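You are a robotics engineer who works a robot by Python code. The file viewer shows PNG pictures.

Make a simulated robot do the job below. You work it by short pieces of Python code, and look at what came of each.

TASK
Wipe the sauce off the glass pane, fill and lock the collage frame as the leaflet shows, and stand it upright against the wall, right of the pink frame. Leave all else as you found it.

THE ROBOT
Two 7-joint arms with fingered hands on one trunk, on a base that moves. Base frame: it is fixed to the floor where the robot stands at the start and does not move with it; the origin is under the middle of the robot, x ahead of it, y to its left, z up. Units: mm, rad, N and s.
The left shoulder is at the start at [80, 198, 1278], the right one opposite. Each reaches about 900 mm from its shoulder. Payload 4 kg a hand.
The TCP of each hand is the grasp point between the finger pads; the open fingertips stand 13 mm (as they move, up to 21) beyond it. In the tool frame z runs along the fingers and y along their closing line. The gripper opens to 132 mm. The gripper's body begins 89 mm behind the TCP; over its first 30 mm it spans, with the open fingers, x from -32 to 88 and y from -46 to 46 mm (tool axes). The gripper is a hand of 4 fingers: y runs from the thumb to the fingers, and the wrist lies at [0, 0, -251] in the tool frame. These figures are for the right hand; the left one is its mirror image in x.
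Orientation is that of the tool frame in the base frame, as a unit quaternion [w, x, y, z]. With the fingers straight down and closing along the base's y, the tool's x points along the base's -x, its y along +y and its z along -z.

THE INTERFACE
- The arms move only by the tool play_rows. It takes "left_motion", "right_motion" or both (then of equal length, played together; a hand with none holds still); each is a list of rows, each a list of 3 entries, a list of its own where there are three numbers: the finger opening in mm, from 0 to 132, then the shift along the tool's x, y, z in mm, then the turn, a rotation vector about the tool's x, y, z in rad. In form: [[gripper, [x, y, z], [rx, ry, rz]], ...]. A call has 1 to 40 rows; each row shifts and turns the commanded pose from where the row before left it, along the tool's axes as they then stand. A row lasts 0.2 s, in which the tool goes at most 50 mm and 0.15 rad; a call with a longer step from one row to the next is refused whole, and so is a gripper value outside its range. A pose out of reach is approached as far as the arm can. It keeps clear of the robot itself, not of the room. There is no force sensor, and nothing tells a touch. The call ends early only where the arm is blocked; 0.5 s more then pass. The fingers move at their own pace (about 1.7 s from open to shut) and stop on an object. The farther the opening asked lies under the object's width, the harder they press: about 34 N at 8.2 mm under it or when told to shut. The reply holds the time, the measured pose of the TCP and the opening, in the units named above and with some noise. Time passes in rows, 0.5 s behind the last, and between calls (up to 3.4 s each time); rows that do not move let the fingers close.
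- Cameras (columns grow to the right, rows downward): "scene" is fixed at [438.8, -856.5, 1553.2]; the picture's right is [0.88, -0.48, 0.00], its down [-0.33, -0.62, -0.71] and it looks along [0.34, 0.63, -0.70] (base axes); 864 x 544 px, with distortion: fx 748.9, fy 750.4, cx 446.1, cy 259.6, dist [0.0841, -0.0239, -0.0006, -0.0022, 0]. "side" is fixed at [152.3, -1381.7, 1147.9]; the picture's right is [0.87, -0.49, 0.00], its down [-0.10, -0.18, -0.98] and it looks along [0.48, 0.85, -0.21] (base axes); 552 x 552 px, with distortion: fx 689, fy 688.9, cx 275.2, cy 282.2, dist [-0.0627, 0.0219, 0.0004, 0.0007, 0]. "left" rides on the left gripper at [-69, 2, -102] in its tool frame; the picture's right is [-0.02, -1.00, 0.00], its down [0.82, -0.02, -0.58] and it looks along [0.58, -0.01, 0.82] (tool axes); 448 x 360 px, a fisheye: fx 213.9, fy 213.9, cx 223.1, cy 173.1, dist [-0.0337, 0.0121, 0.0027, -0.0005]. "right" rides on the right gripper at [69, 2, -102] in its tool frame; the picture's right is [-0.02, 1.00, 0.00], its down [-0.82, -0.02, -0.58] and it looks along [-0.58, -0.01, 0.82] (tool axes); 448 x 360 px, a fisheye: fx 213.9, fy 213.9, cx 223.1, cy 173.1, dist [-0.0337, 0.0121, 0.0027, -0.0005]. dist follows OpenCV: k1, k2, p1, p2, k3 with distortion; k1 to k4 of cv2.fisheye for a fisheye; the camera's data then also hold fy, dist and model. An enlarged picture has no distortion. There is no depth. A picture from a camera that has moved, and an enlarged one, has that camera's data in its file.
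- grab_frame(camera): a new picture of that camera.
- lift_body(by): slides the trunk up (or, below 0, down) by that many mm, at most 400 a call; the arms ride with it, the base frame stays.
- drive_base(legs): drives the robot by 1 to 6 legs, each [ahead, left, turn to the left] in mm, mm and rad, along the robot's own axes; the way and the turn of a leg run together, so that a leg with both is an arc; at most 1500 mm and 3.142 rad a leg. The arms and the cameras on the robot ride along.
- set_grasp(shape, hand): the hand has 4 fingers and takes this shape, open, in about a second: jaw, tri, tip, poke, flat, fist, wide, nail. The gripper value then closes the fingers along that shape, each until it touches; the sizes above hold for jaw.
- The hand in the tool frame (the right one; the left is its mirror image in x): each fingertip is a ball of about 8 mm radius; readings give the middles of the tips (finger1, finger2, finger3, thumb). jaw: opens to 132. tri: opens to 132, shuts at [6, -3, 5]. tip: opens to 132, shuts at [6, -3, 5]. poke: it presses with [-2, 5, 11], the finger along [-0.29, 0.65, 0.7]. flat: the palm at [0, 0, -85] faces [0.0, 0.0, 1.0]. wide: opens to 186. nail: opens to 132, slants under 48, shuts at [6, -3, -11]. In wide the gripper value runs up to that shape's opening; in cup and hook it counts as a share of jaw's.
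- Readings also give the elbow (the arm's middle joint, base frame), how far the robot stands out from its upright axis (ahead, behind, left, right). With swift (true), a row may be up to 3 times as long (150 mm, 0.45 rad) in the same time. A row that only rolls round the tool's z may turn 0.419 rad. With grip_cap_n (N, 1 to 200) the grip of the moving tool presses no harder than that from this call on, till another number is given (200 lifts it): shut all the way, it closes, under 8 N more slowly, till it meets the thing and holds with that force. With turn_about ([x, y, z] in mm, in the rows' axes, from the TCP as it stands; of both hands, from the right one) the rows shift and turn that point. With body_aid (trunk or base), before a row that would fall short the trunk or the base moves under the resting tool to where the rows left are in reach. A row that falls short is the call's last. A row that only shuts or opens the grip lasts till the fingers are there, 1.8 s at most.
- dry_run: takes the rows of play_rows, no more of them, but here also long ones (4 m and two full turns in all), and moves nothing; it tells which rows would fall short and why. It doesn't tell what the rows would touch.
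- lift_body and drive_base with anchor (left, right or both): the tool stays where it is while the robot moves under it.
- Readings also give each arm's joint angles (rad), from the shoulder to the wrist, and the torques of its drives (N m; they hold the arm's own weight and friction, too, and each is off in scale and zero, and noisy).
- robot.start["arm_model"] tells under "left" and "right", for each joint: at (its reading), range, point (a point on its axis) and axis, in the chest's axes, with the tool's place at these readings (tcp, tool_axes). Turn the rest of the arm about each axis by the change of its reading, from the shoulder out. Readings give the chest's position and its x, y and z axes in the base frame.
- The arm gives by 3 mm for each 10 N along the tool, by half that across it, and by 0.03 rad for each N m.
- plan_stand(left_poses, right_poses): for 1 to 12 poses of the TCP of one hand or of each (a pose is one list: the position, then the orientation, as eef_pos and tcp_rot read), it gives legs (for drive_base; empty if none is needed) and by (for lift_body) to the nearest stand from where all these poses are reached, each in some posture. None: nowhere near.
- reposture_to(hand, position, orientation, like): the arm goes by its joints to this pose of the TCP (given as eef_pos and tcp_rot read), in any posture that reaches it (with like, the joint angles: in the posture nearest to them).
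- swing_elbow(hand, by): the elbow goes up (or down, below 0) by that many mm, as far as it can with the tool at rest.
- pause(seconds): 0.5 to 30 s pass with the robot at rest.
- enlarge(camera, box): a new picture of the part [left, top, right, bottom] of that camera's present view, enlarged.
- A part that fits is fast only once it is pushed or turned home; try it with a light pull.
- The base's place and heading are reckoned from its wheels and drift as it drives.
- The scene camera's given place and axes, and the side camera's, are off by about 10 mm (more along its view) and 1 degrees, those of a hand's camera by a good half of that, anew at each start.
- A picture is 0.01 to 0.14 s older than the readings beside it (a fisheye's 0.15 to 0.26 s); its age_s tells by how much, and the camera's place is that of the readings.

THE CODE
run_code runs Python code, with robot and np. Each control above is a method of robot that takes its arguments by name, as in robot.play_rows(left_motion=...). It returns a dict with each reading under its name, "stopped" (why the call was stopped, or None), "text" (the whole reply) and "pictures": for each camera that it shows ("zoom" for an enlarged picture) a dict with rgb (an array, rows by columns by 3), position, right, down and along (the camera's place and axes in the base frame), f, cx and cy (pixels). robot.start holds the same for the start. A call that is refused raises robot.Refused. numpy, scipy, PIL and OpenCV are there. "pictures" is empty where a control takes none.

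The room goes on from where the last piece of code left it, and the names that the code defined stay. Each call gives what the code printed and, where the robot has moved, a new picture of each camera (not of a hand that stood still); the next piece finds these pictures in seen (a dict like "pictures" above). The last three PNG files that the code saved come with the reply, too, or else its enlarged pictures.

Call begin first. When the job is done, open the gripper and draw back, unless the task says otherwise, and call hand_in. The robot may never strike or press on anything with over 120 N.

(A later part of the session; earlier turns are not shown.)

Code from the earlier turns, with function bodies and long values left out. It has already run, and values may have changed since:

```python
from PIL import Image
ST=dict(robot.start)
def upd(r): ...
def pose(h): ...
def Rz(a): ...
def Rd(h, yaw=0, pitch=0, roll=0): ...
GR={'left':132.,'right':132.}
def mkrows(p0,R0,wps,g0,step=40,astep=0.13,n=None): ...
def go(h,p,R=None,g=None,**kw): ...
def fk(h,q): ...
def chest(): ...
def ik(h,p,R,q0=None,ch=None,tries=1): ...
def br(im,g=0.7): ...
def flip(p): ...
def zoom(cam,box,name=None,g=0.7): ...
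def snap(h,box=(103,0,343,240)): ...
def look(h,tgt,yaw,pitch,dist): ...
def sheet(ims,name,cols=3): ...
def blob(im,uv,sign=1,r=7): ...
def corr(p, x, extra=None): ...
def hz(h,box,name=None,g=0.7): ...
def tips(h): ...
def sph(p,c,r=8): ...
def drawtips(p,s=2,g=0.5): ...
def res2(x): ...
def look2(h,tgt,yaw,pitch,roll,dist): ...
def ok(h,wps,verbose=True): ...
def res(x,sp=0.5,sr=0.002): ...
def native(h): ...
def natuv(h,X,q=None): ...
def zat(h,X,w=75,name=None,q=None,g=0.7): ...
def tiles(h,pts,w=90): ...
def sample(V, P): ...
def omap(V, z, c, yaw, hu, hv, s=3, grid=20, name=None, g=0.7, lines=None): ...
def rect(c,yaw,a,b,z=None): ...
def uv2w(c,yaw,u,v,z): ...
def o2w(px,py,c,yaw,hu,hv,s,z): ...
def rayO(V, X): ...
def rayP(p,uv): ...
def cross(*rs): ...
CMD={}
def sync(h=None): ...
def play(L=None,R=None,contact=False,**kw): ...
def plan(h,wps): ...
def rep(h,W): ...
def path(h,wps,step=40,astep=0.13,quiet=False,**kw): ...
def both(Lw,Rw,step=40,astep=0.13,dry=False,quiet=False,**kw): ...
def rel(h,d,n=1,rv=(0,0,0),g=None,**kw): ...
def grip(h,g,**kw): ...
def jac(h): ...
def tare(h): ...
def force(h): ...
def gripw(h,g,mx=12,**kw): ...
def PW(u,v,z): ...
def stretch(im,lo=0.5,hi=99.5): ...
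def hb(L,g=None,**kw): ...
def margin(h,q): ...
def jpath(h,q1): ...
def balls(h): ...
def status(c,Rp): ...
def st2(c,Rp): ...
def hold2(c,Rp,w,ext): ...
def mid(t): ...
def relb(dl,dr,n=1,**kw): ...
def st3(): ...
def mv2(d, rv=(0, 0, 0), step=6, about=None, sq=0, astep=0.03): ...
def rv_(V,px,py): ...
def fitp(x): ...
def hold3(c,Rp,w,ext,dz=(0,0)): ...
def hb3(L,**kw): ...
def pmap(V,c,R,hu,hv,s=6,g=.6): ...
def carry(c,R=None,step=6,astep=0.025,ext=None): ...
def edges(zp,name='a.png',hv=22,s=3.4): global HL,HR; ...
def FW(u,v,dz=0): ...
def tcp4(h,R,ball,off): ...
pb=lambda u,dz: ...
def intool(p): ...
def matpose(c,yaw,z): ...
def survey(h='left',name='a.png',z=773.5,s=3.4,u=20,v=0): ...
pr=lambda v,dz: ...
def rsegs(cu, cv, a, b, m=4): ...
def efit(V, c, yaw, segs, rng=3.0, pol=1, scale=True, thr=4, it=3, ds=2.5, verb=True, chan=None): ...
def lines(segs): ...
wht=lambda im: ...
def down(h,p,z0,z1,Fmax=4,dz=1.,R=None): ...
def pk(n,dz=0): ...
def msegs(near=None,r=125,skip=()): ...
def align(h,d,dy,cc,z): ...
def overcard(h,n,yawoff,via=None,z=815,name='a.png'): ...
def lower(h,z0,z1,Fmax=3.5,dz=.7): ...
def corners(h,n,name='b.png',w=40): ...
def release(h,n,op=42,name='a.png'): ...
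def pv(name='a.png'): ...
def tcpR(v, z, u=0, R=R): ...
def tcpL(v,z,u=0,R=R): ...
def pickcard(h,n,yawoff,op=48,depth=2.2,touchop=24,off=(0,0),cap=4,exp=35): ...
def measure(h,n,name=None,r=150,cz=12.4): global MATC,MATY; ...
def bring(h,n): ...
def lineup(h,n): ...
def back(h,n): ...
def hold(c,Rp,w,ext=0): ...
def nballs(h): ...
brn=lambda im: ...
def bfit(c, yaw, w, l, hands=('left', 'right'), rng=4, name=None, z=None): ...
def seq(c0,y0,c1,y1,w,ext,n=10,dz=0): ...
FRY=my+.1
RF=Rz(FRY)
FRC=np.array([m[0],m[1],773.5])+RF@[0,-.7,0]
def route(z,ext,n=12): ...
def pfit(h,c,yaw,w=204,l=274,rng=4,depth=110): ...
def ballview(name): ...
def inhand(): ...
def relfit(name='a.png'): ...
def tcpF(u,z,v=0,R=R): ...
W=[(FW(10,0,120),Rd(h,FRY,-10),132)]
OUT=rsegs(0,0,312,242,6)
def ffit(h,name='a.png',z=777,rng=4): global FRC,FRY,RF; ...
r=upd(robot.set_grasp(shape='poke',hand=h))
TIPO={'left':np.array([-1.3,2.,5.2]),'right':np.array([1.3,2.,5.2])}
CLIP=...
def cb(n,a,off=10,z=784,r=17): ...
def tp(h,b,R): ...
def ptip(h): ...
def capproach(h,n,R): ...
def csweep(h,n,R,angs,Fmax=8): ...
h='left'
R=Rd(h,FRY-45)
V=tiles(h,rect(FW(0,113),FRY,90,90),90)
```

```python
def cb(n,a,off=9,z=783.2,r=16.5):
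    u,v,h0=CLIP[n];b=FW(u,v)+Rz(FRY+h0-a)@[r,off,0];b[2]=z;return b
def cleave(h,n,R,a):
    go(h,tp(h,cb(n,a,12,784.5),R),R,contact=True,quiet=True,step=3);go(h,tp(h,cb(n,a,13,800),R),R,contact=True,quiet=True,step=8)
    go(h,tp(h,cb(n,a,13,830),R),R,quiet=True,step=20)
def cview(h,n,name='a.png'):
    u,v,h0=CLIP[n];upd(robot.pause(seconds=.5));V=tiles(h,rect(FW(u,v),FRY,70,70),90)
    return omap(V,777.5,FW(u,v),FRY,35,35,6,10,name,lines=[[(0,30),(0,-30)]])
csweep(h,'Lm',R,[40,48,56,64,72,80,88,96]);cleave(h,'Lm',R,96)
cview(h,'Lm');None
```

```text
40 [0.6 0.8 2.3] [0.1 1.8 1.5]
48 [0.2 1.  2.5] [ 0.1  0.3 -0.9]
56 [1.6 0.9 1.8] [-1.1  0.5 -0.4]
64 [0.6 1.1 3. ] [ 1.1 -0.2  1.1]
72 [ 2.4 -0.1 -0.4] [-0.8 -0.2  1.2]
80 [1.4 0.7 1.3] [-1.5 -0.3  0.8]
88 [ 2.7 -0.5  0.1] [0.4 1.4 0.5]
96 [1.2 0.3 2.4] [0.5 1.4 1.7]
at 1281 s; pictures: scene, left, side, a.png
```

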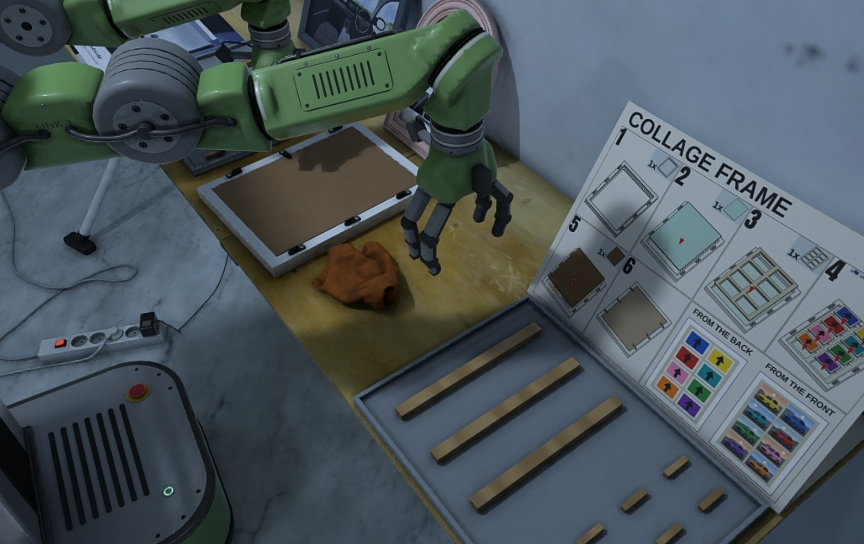

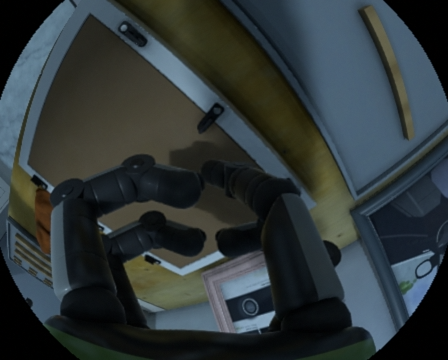

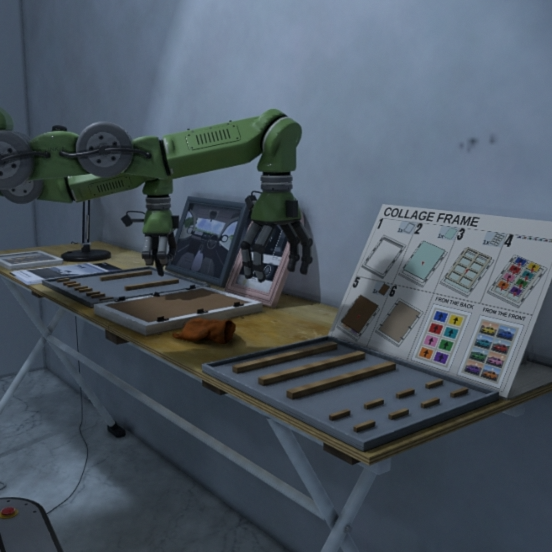

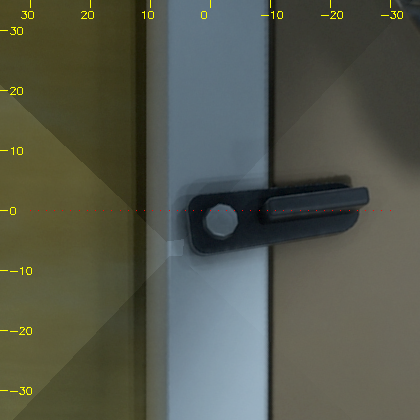

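```python
def ctouch(h,n,R,a0,angs):
    go(h,tp(h,cb(n,a0,13,800),R),R,step=15,quiet=True);go(h,tp(h,cb(n,a0,13,792),R),R,step=8,quiet=True)
    go(h,tp(h,cb(n,a0,13),R),R,step=5,contact=True,quiet=True);tare(h);csweep(h,n,R,angs,Fmax=4.5);cleave(h,n,R,angs[-1])
ctouch(h,'Lm',R,92,[92,96,99,102]);ims=[cview(h,'Lm',None)]
for n in('Lf','Ln'):
    capproach(h,n,R)
    good=csweep(h,n,R,[0,10,20,30,40,50,60,70,80,88,94,98,102],Fmax=6)
    if not good: break
    cleave(h,n,R,102);ims.append(cview(h,n,None))
Image.fromarray(np.hstack(ims)).save('a.png')
```

```text
92 [ 0.6 -0.2  0.4] [-0.8  0.4 -0.8]
96 [ 0.9 -0.2 -0.7] [-1.4 -0.6  0.7]
99 [ 1.  -0.1  0.2] [-1.2  0.3  1.4]
102 [ 1.6 -0.   0.8] [-1.   0.4  0.1]
Lf tip [116.9 126.8  10.2] F [0.4 0.1 0.5]
0 [ 0.1 -0.1 -0.8] [-1.2 -0.4 -1.2]
10 [-0.4  0.8  1. ] [-0.5 -1.   0.4]
20 [-0.1  2.9  3.2] [-0.6  0.9  0.6]
30 [-0.2  2.9  4.1] [-1.   0.9  0.2]
40 [0.2 1.  1.9] [0.5 0.7 0.7]
50 [1.2 0.5 2.3] [0.5 0.7 1. ]
60 [0.7 1.5 3.1] [-0.9 -0.3  0.9]
70 [0.7 1.  2.5] [-0.   0.4  1. ]
80 [1.3 1.4 4.3] [0.8 0.7 0.5]
88 [ 1.  -1.  -0.1] [-0.3 -0.5  0.6]
94 [ 1.8 -1.6  1.9] [-1.2  0.   0.1]
98 [ 1.  -1.6  0.5] [-1.2  0.7  1.6]
102 [ 1.7 -1.1  1.5] [-0.3  0.4  0.7]
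Ln tip [-85.8 127.3   9.9] F [ 0.7 -0.2 -0.9]
0 [-0.7  0.4  1.2] [-1.8  0.7  0.3]
10 [-1.1  0.4  2.1] [-1.2  1.2 -0.9]
20 [-1.1  2.9  4.7] [0.  0.6 1.8]
30 [-0.2  1.2  2.6] [-1.3  0.3 -0.5]
40 [-0.8  0.4  3.3] [0.  0.3 1. ]
50 [-0.2  2.   3.9] [-0.6  1.2  0.4]
60 [0.7 1.1 2.3] [0.9 0.5 0.2]
70 [0.1 1.7 4.8] [0.5 0.8 0.5]
80 [1.2 0.6 1.7] [-0.7  1.1  0.6]
88 [1.2 0.6 2.1] [-0.6  0.2  0.3]
94 [0.4 0.6 3.9] [1.  0.3 1.5]
98 [ 2.  -0.2  1. ] [-0.8  1.2  0.1]
102 [1.5 1.3 3.4] [-0.3 -0.2  1.7]
at 1326 s; pictures: scene, left, side, a.png
```

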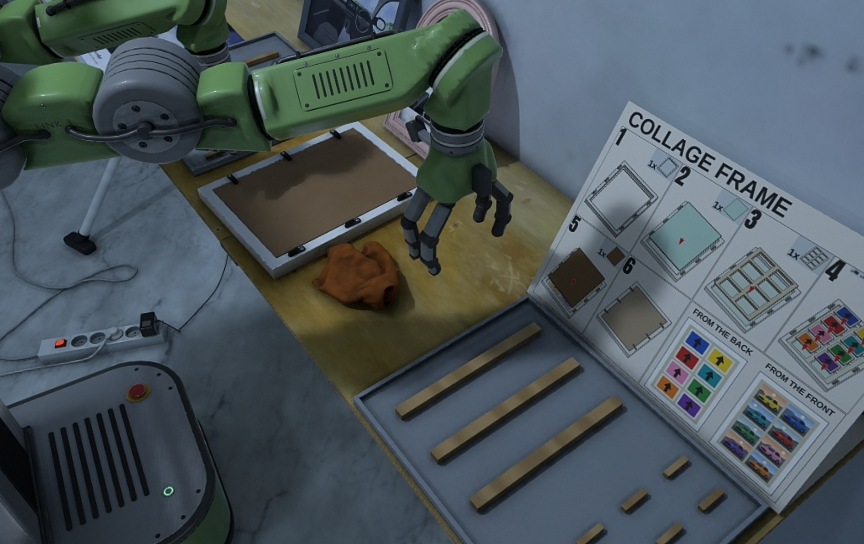

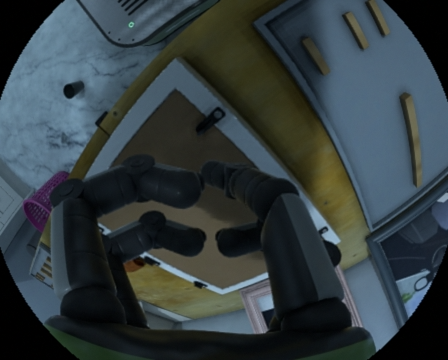

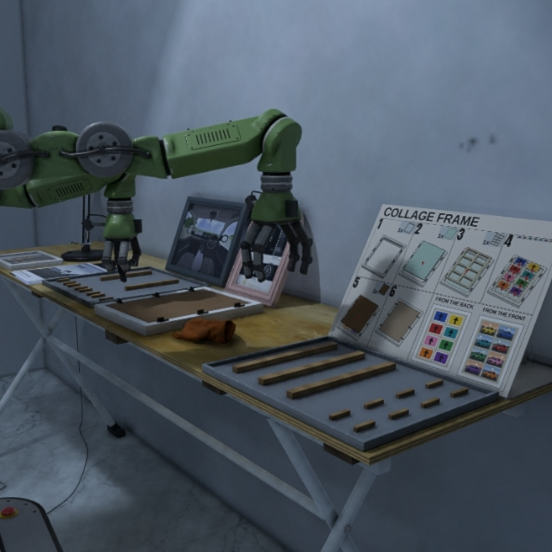

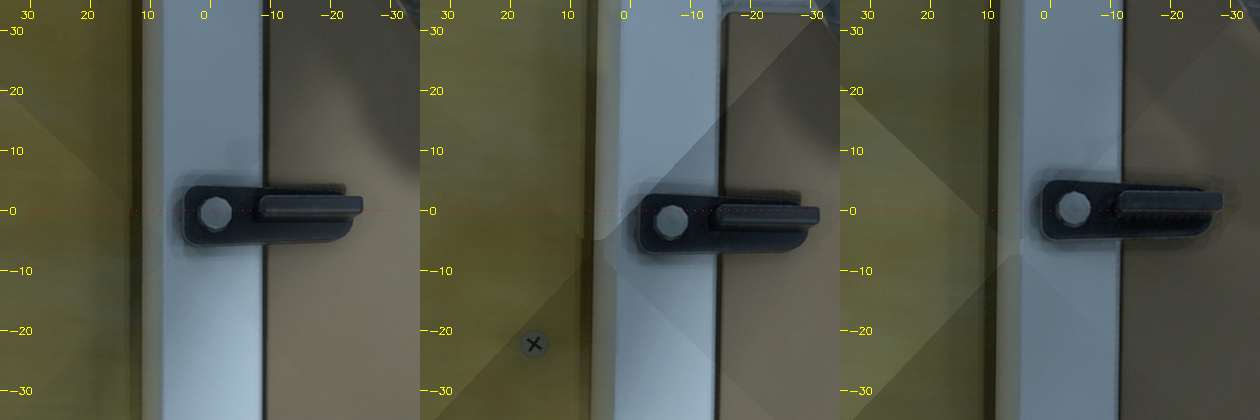

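```python
path('left',[(FW(-20,230,130),Rd('left',FRY))])
h='right'
W=[(FW(10,-80,125),Rd(h,FRY-30,-5),132),(FW(10,0,120),Rd(h,FRY,-10),132)]
assert ok(h,W);path(h,W);upd(robot.pause(seconds=.5))
FRC=FRC+RF@[0,-4,0];FRY-=.6;RF=Rz(FRY)
V=ffit(h,rng=5)
r=upd(robot.set_grasp(shape='poke',hand=h));sync();GR[h]=ST[h+'_opening'];print(ST[h+'_opening'],ST[h+'_fingertips'])
```

```text
left at [655.4 312.8 904. ] err [-1.25  0.11  0.5 ] rot [ 0.02 -0.23 -0.09] open 0.0
right at [728.6  92.2 894. ] err [-0.03  0.01  0.5 ] rot [ 0.   -0.09 -0.16] open 131.4
fit c [716.98  85.36 772.46] yaw 9.81 inl 245/424 per side [92, 0, 119, 34]
0.0 [[17.7, 8.6, -32.7], [-17.8, 9.8, -31.0], [-17.9, -10.1, -32.4], [0.9, 4.2, 4.3]]
at 1334 s; pictures: scene, right, left, side, a.png
```

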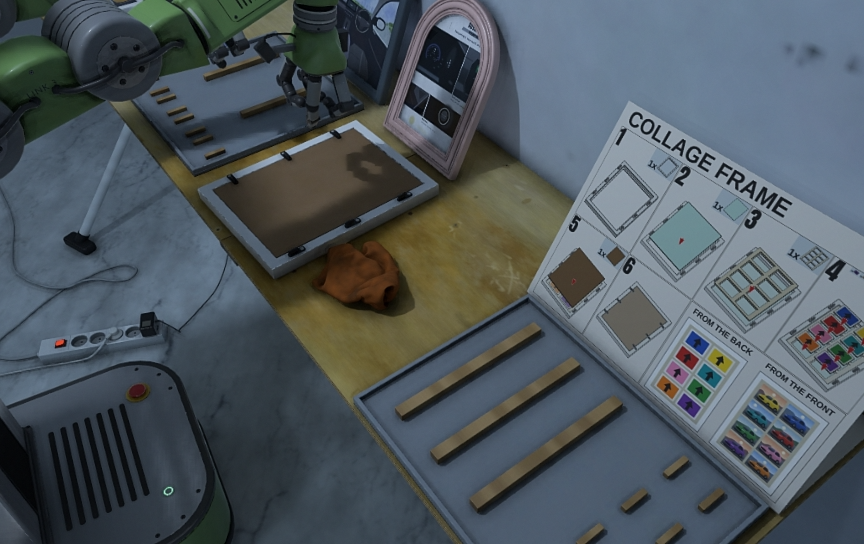

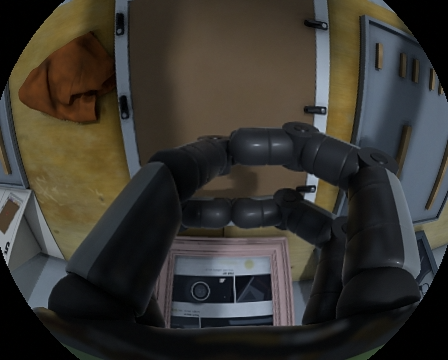

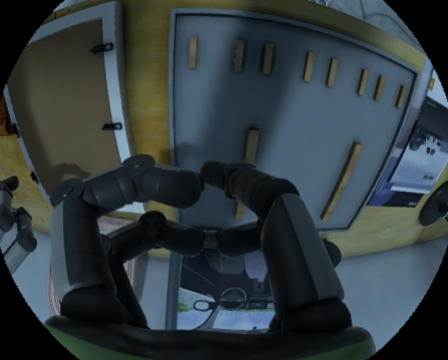

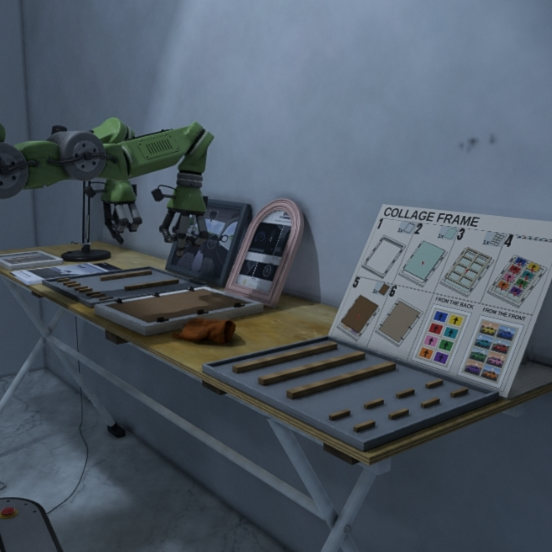

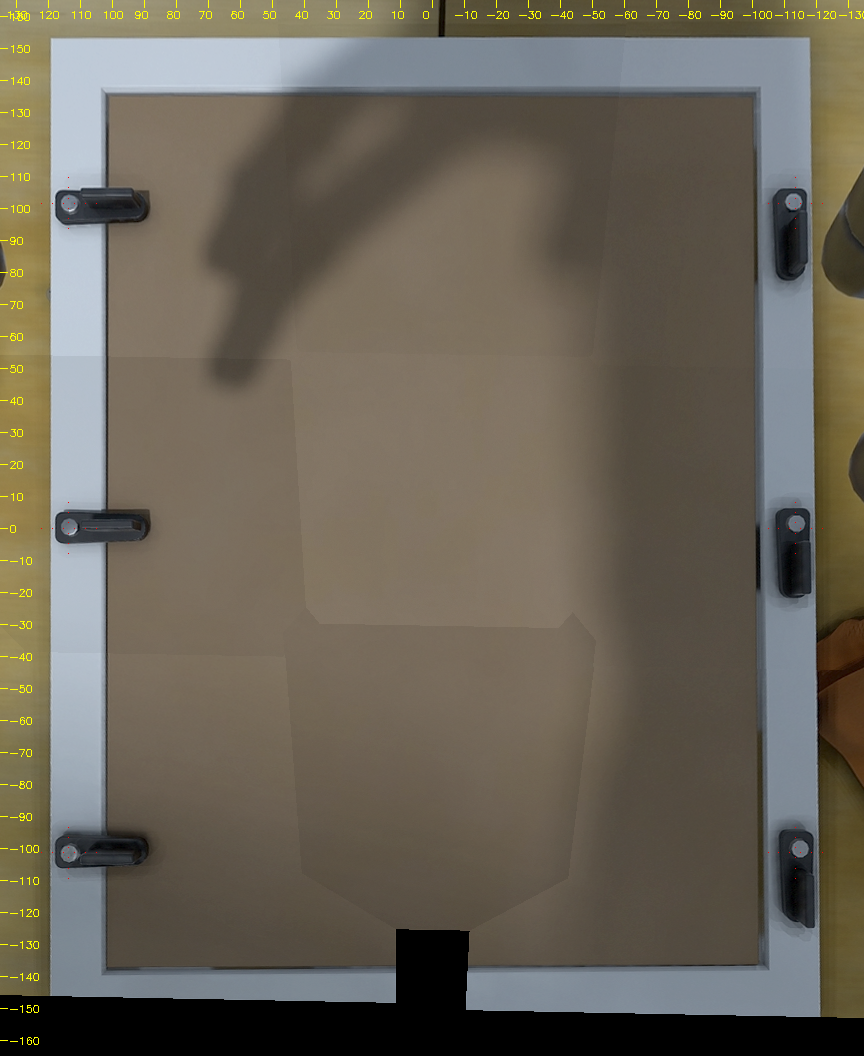

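```python
TIPO['right']=np.array([1.,2.5,5.])
CLIP.update(Rf=(102,-112.8,180),Rm=(1.5,-113.8,180),Rn=(-100,-114.8,180))
h='right';R=Rd(h,FRY-10);ims=[]
for n in('Rm','Rf','Rn'):
    capproach(h,n,R)
    good=csweep(h,n,R,[0,10,20,30,40,50,60,70,80,88,94,98,101],Fmax=7)
    if not good: break
    cleave(h,n,R,101);ims.append(cview(h,n,None))
Image.fromarray(np.hstack(ims)).save('a.png')
```

```text
Rm tip [ -15.  -126.5   10. ] F [ 0.1  0.  -0.8]
0 [-0.1 -0.1  1.3] [0.4 0.8 0.4]
10 [ 0.3 -0.2  1.3] [ 0.2  1.7 -0.4]
20 [-0.4 -2.3  0.1] [ 0.7  0.9 -0.7]
30 [ 0.7 -2.3 -0.2] [0.4 0.6 0.3]
40 [ 0.6 -2.4  0.3] [ 0.5  1.4 -0.1]
50 [ 0.  -2.8  1.8] [-0.2 -0.3  0.7]
60 [-0.  -2.6  1. ] [1.  1.2 0.9]
70 [ 0.2 -2.7  0.7] [ 0.   0.4 -0.5]
80 [-0.1 -2.2 -0.2] [ 1.3  1.1 -0.9]
88 [ 0.  -2.3  0.9] [0.9 1.2 0. ]
94 [-0.1 -2.3  0.5] [1.8 0.8 0.2]
98 [ 0.  -2.5  0.8] [0.7 0.5 0.4]
101 [-0.2 -2.4  0.9] [ 0.9  1.9 -0.4]
Rf tip [  85.3 -126.4   12.1] F [-0.2  0.2 -0.6]
0 [ 1.2 -0.6  0.7] [1.  1.2 0.8]
10 [ 0.6 -0.3  1.1] [ 0.8 -0.3  0.1]
20 [ 0.6 -0.4  1.4] [0.3 0.8 0.1]
30 [ 0.7 -0.4 -0.1] [0.7 0.9 1.2]
40 [ 0.9 -0.3  0.1] [-0.8  0.4 -0.6]
50 [ 0.8 -0.3  1.3] [-0.3  0.   1.6]
60 [ 0.8 -0.4  0.4] [-0.2  0.5  1.1]
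70 [ 0.7 -0.5  1.1] [0.  0.7 0.3]
80 [ 1.  -0.4  0.7] [ 0.  -0.2  1.3]
88 [ 1.2 -0.5 -0.1] [-0.4  1.1 -0.7]
94 [ 1.  -0.5  0.6] [-0.3  1.4  1.1]
98 [ 0.7 -0.2  0.9] [0.1 0.5 0.9]
101 [ 0.8 -0.7  0.6] [-0.3  0.6  0.8]
Rn tip [-116.4 -128.    10.4] F [0.  0.4 0.8]
0 [ 0.3 -0.6 -1. ] [-0.6 -0.4 -1. ]
10 [ 0.2 -0.4 -1. ] [ 0.3 -0.4 -0.5]
20 [ 0.3 -0.6 -1.1] [ 0.2  0.  -1.2]
30 [ 0.9 -0.7 -1.2] [-0.7  0.5  1.4]
40 [ 0.7 -0.7 -1.3] [-0.6  0.5  0.1]
50 [-0.  -0.4  0.3] [-0.2 -0.2  0.2]
60 [ 0.  -0.4 -0.7] [-0.6 -0.3 -0.1]
70 [ 0.3 -0.5 -0.3] [-0.9 -1.   0.5]
80 [-0.  -0.4 -0.1] [-0.6  0.2 -1.1]
88 [-0.3 -0.   0.1] [-0.5 -0.9 -0.3]
94 [-0.  -0.4 -1.1] [-0.8 -1.1 -1.1]
98 [-0.1 -0.3  0.1] [-1.4  1.1  0.3]
101 [-0.2 -0.2 -0.3] [-0.9  0.9 -1.7]
at 1387 s; pictures: scene, right, side, a.png
```

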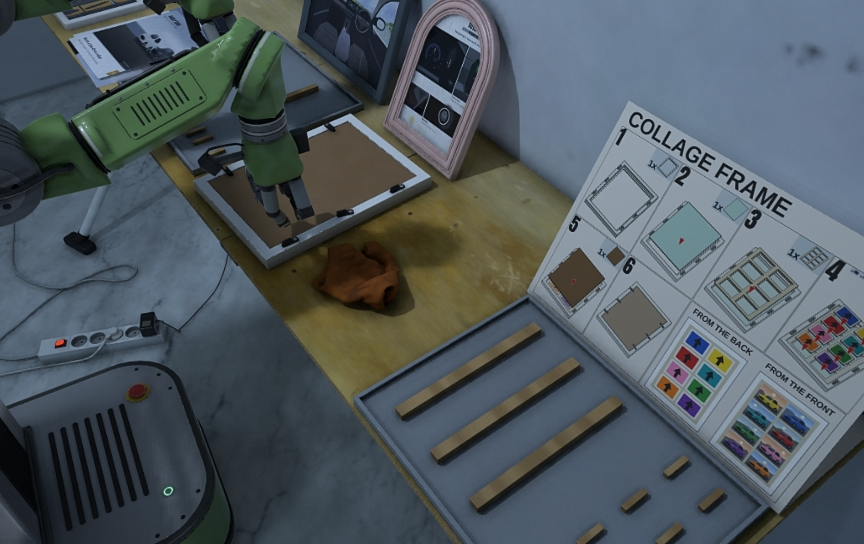

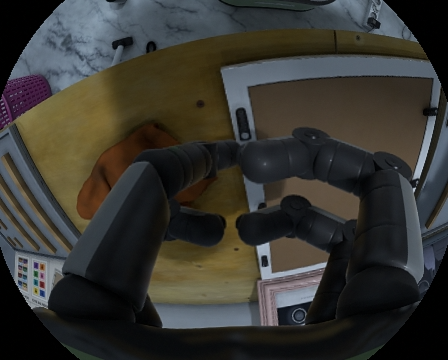

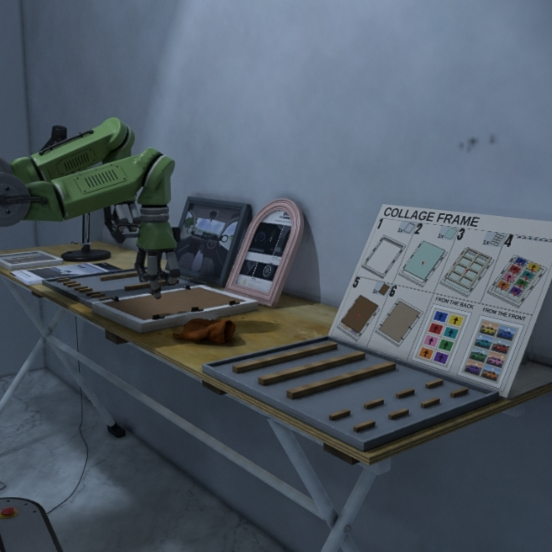

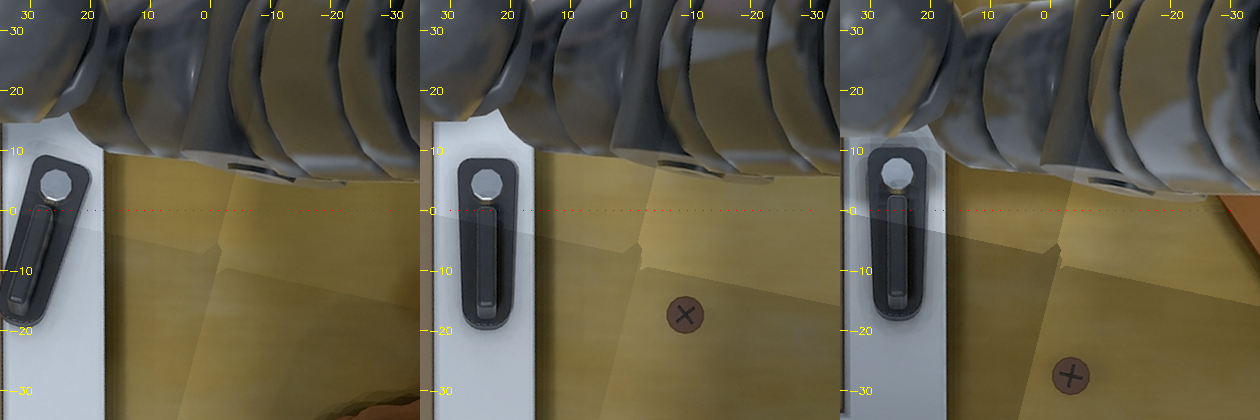

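```python
FRC=FRC+RF@[6,24.4,0];FRY+=.1;RF=Rz(FRY)
CLIP.update(Rf=(100.6,-113.2,180),Rm=(0,-113.2,180),Rn=(-100.2,-113.2,180))
h='left';V=tiles(h,rect(FW(0,150),FRY,340,130),110);omap(V,765,FW(0,150),FRY,170,70,3,10,'a.png')
go('right',tp('right',cb('Rm',0,30,835),R),R,quiet=True)
RLh=Rd('left',FRY+10)
def holdat(u,v=55,F=12):
    b=FW(u,v);b[2]=830
    W=[(tp('left',b,RLh),RLh)];assert ok('left',W);path('left',W,quiet=True)
    b[2]=795;go('left',tp('left',b,RLh),RLh,quiet=True,step=15)
    t=tp('left',b,RLh);zc=down('left',t,792,776,Fmax=3,dz=1.5)
    go('left',(t[0],t[1],zc-F/3.2),contact=True,quiet=True);print('hold',np.round(force('left')@RF,1))
def unhold():
    p=CMD['left'][0];go('left',p+[0,0,10],contact=True,quiet=True,step=5);go('left',p+[0,0,50],quiet=True,step=20)
holdat(-10)
Image.fromarray(br(zoom('side',(60,190,300,350))['rgb'],.6)).save('b.png')
```

```text
left down [(790.5, 0.3), (789.0, 0.3), (787.5, 3.2)] contact at 788.5
hold [-1.4  2.7  9.3]
at 1394 s; pictures: scene, right, left, side, a.png, b.png
```

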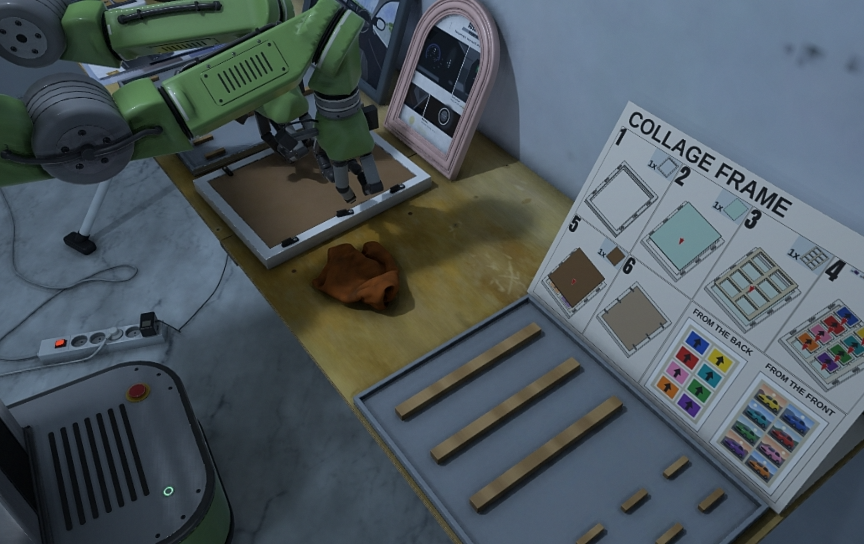

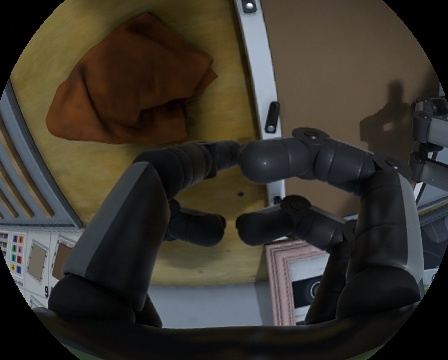

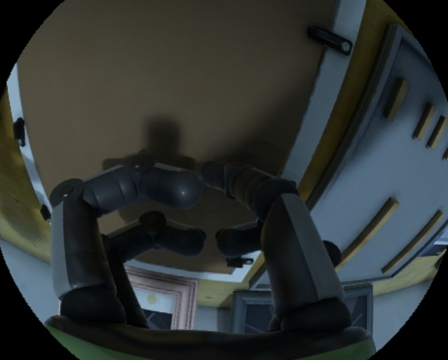

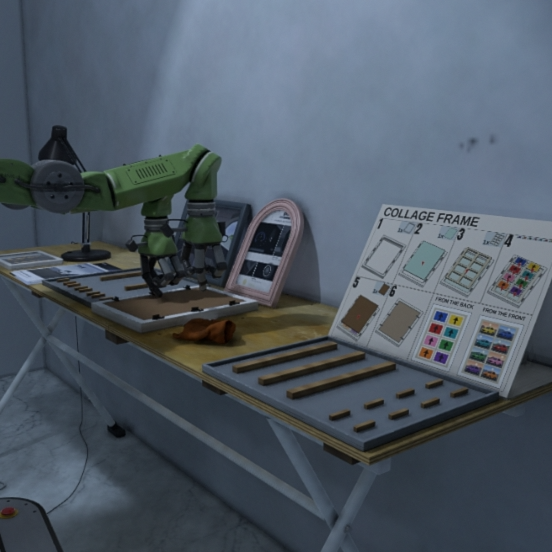

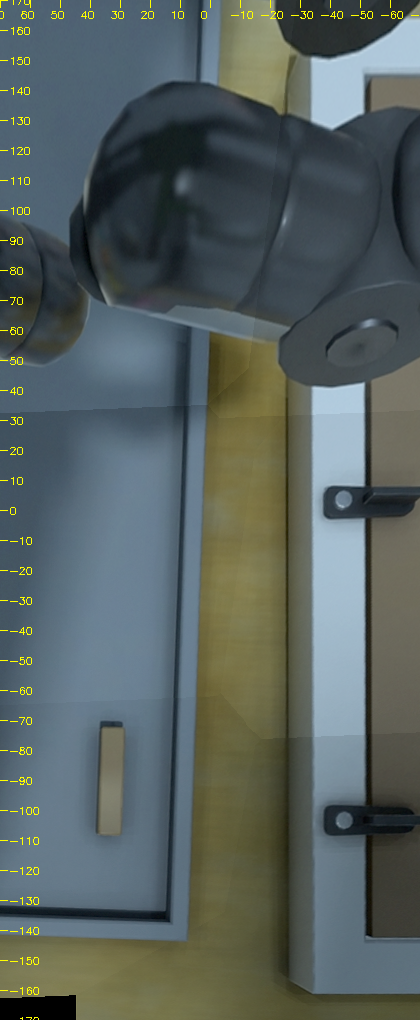

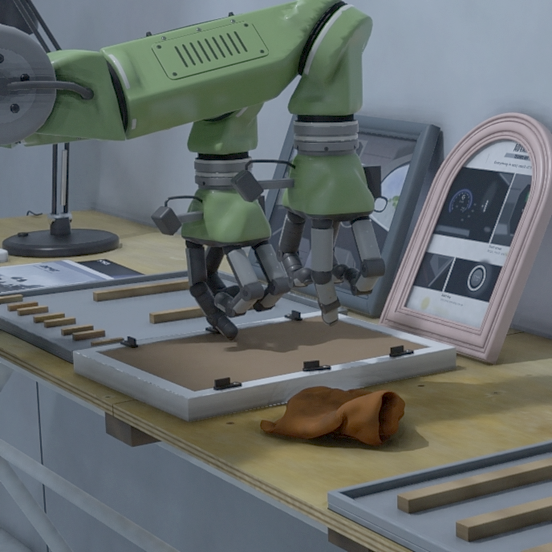

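```python
h='right'
rel('left',[0,0,-1],contact=True,quiet=True)
capproach(h,'Rm',R)
good=csweep(h,'Rm',R,[15,22,28,34,40,46],Fmax=8)
print('left',np.round(force('left')@RF,1))
V=tiles(h,rect(FW(0,-113),FRY,90,90),90);omap(V,777,FW(0,-113.2),FRY,50,60,6,10,'a.png');None
```

```text
Rm tip [ -17.1 -127.    10.2] F [ 0.  -0.1 -0.2]
15 [ 0.9 -0.8  0.5] [ 1.   0.  -1.1]
22 [ 1.3 -2.4  1.4] [ 0.1 -0.4 -0.1]
28 [ 1.7 -3.8  2. ] [-0.4 -2.2  0.2]
34 [ 1.5 -6.5  2. ] [-0.7 -2.7 -0.4]
40 [-0.1 -7.5  2.7] [-0.  -4.2 -0.7]
46 [-0.4 -6.5  1.2] [-1.3 -3.2 -1. ]
left [0.3 3.  8.9]
at 1405 s; pictures: scene, right, side, a.png
```

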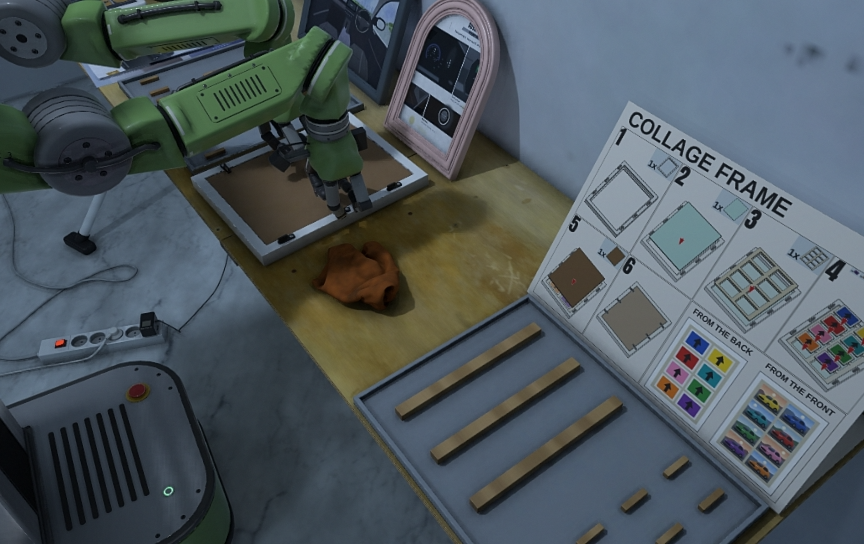

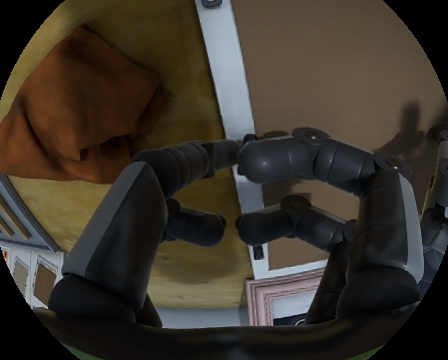

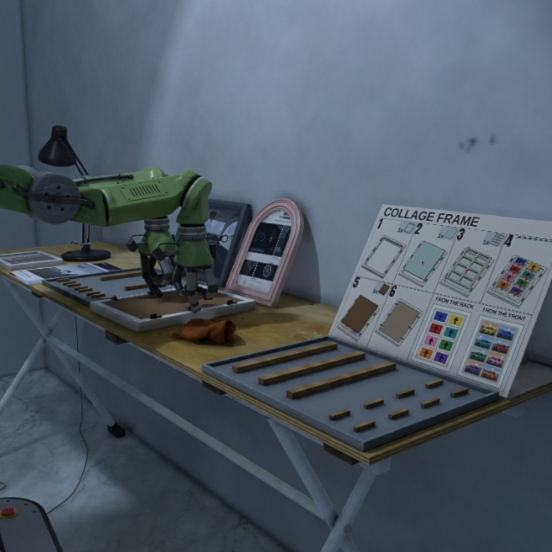

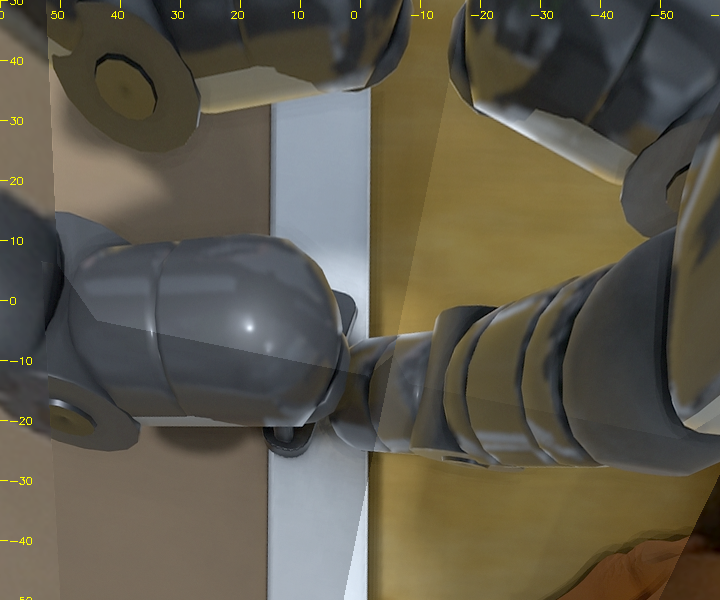

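```python
h='right'
p=CMD[h][0];go(h,p+RF@[0,-10,0],contact=True,quiet=True,step=4);go(h,p+RF@[0,-12,40],contact=True,quiet=True,step=12)
unhold()
FRC=FRC+RF@[-2,5,0]
Rv=Rd(h,FRY+90,12)
W=[(FW(-10,-190,70),Rd(h,FRY+45,5)),(FW(-10,-190,55),Rv)]
assert ok(h,W);path(h,W);upd(robot.pause(seconds=.5))
print((native(h)['position']-FRC)@RF)
ims=[br(zat(h,FW(u,-104),38)['rgb'],.7) for u in(-120,-15,85)]
Image.fromarray(np.hstack(ims)).save('a.png')
Image.fromarray(br(zoom('scene',(255,165,435,270))['rgb'],.7)).save('b.png')
```

```text
right at [738.2 -74.  828.1] err [-0.56 -0.12 -0.4 ] rot [ 0.08 -0.23  0.1 ] open 0.0
[ -10.34 -266.61  140.86]
at 1413 s; pictures: scene, right, left, side, a.png, b.png
```

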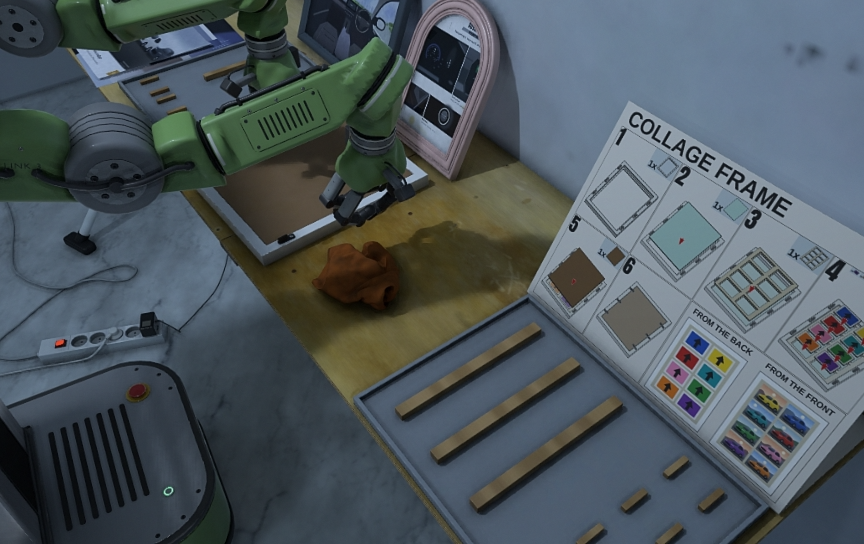

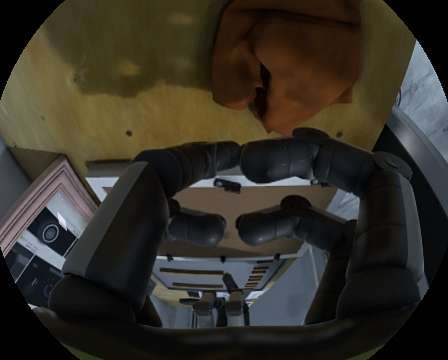

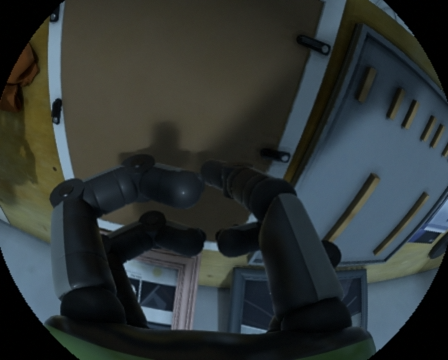

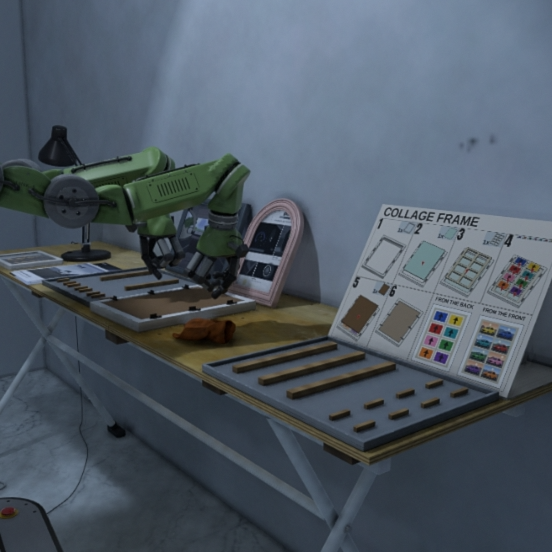

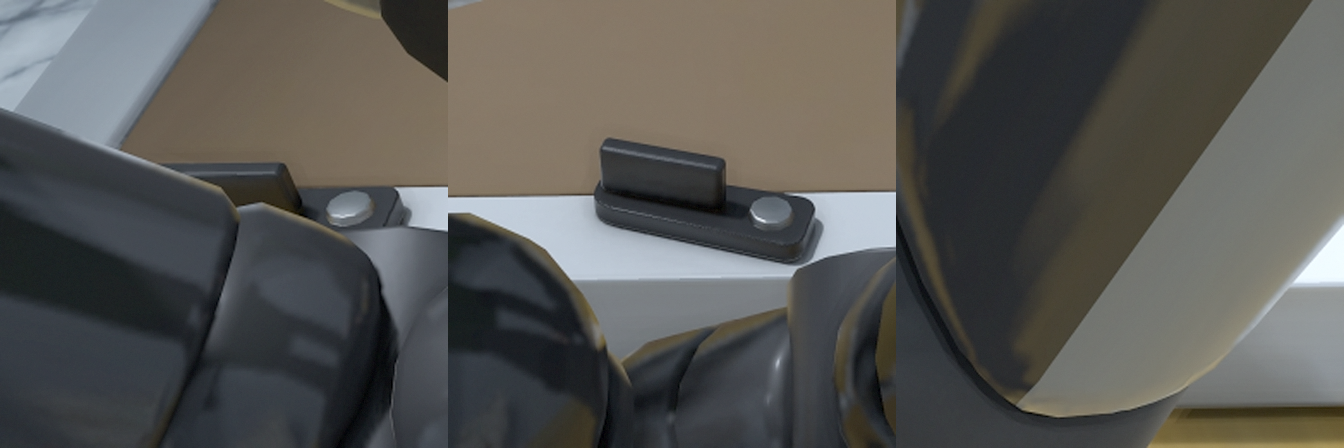

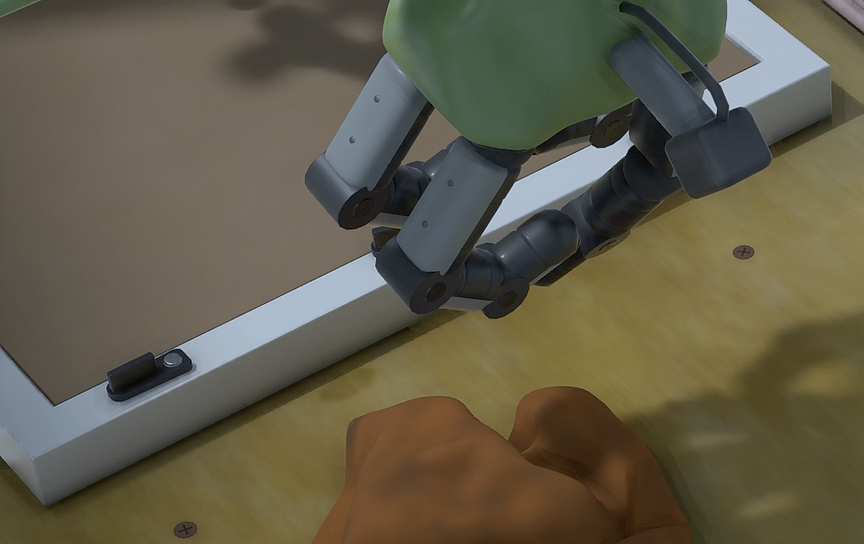

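```python
path('left',[(FW(-20,200,110),Rd('left',FRY))])
h='right'
def campose(h,cam,R): return np.array(cam)-R@np.array([69 if h=='right' else -69,2,-102.])
Rv=Rd(h,FRY+95,78)
cam=FW(35,-205,17)
W=[(FW(20,-150,110),Rd(h,FRY+92,40)),(campose(h,cam,Rv)+[0,0,40],Rv),(campose(h,cam,Rv),Rv)]
print(ok(h,W),campose(h,cam,Rv))
```

```text
left at [660.7 308.6 884.2] err [-1.07  0.03  0.7 ] rot [-0.57 -0.05  0.19] open 0.0
right hand would fall short: row 9, 10, 11 (row 9: the arm is stretched; short by 5.0 mm and 0.052 rad; the last pose is in reach with the trunk moved by -100.0 mm; with body_aid the robot looks for a place from which the rows are in reach)
False [758.24  29.88 836.79]
at 1414 s; pictures: scene, left, side
```

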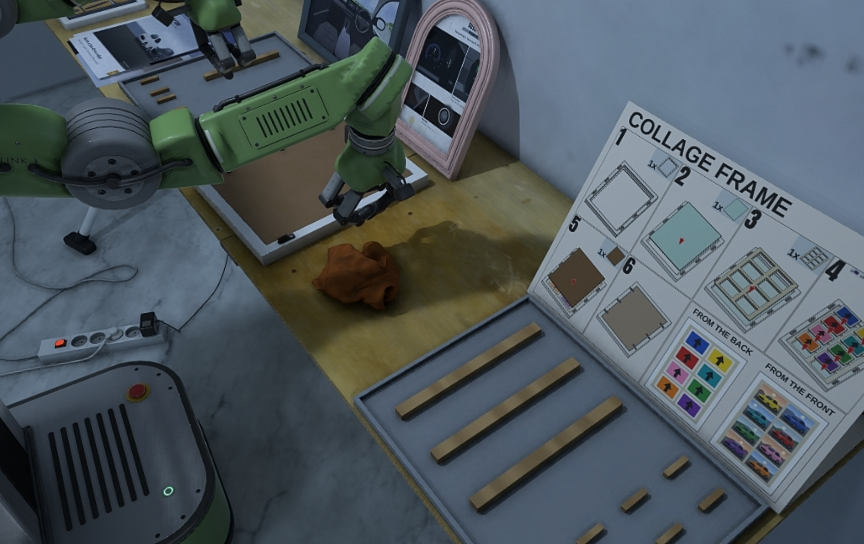

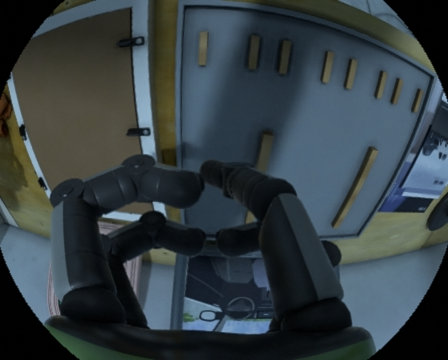

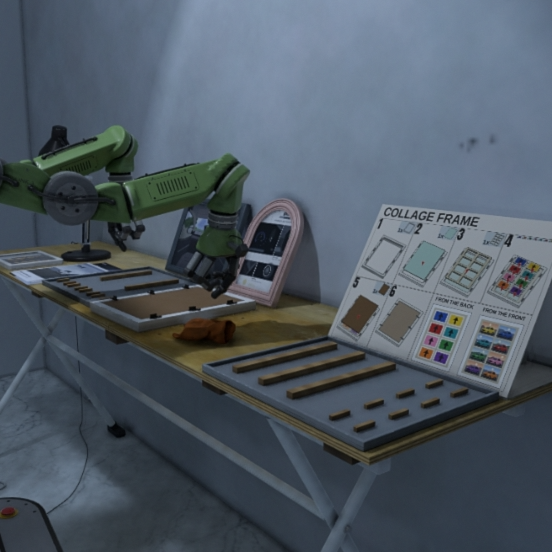

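```python
h='right'
for hd,pt in((70,68),(60,68),(55,62)):
    Rv=Rd(h,FRY+hd,pt);cam=FW(20,-195,22)
    W=[(FW(20,-130,110),Rd(h,FRY+80,40)),(campose(h,cam,Rv)+[0,0,40],Rv),(campose(h,cam,Rv),Rv)]
    if ok(h,W): print(hd,pt);break
path(h,W,step=15);upd(robot.pause(seconds=.5))
print((native(h)['position']-FRC)@RF,ST['right_elbow'])
ims=[br(zat(h,FW(u,-106,2),w)['rgb'],.7) for u,w in((-15,60),(25,40),(88,50))]
Image.fromarray(np.hstack(ims)).save('a.png')
```

```text
70 68
right at [791.1  43.6 821.1] err [-1.14 -0.96 -0.17] rot [ 0.11 -0.11 -0.06] open 0.0
[  26.5  -192.58   31.64] [474.2, -108.4, 1035.0]
at 1418 s; pictures: scene, right, side, a.png
```

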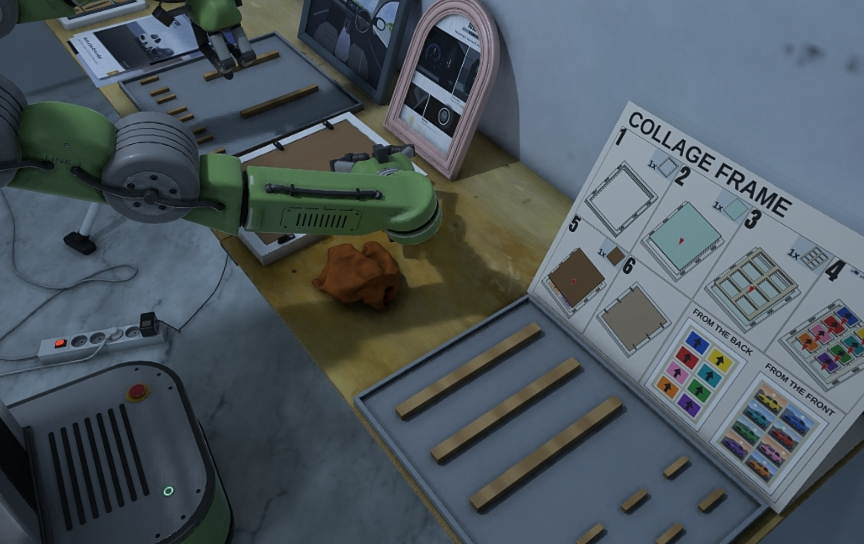

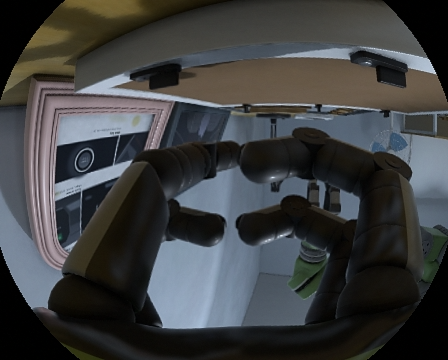

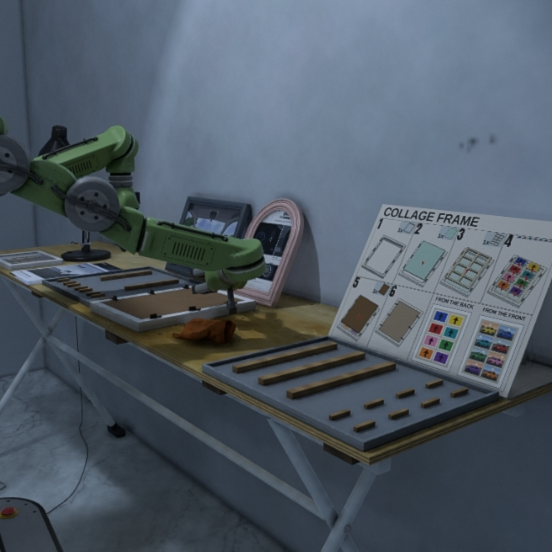

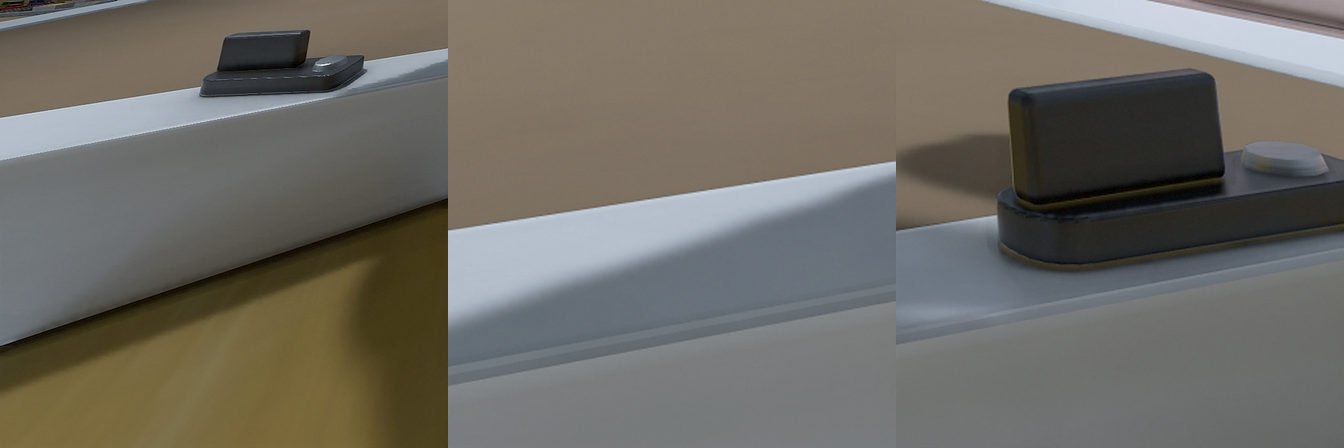

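```python
ims=[br(zat(h,FW(u,v,dz),w)['rgb'],.7) for u,v,dz,w in((139,-85,0,25),(139,0,0,25),(139,85,0,25),(100,100,3,25),(0,100,3,25),(-18,-107,4,30))]
Image.fromarray(np.vstack([np.hstack(ims[:3]),np.hstack(ims[3:])])).save('a.png')
```

```text
at 1418 s; pictures: a.png
```

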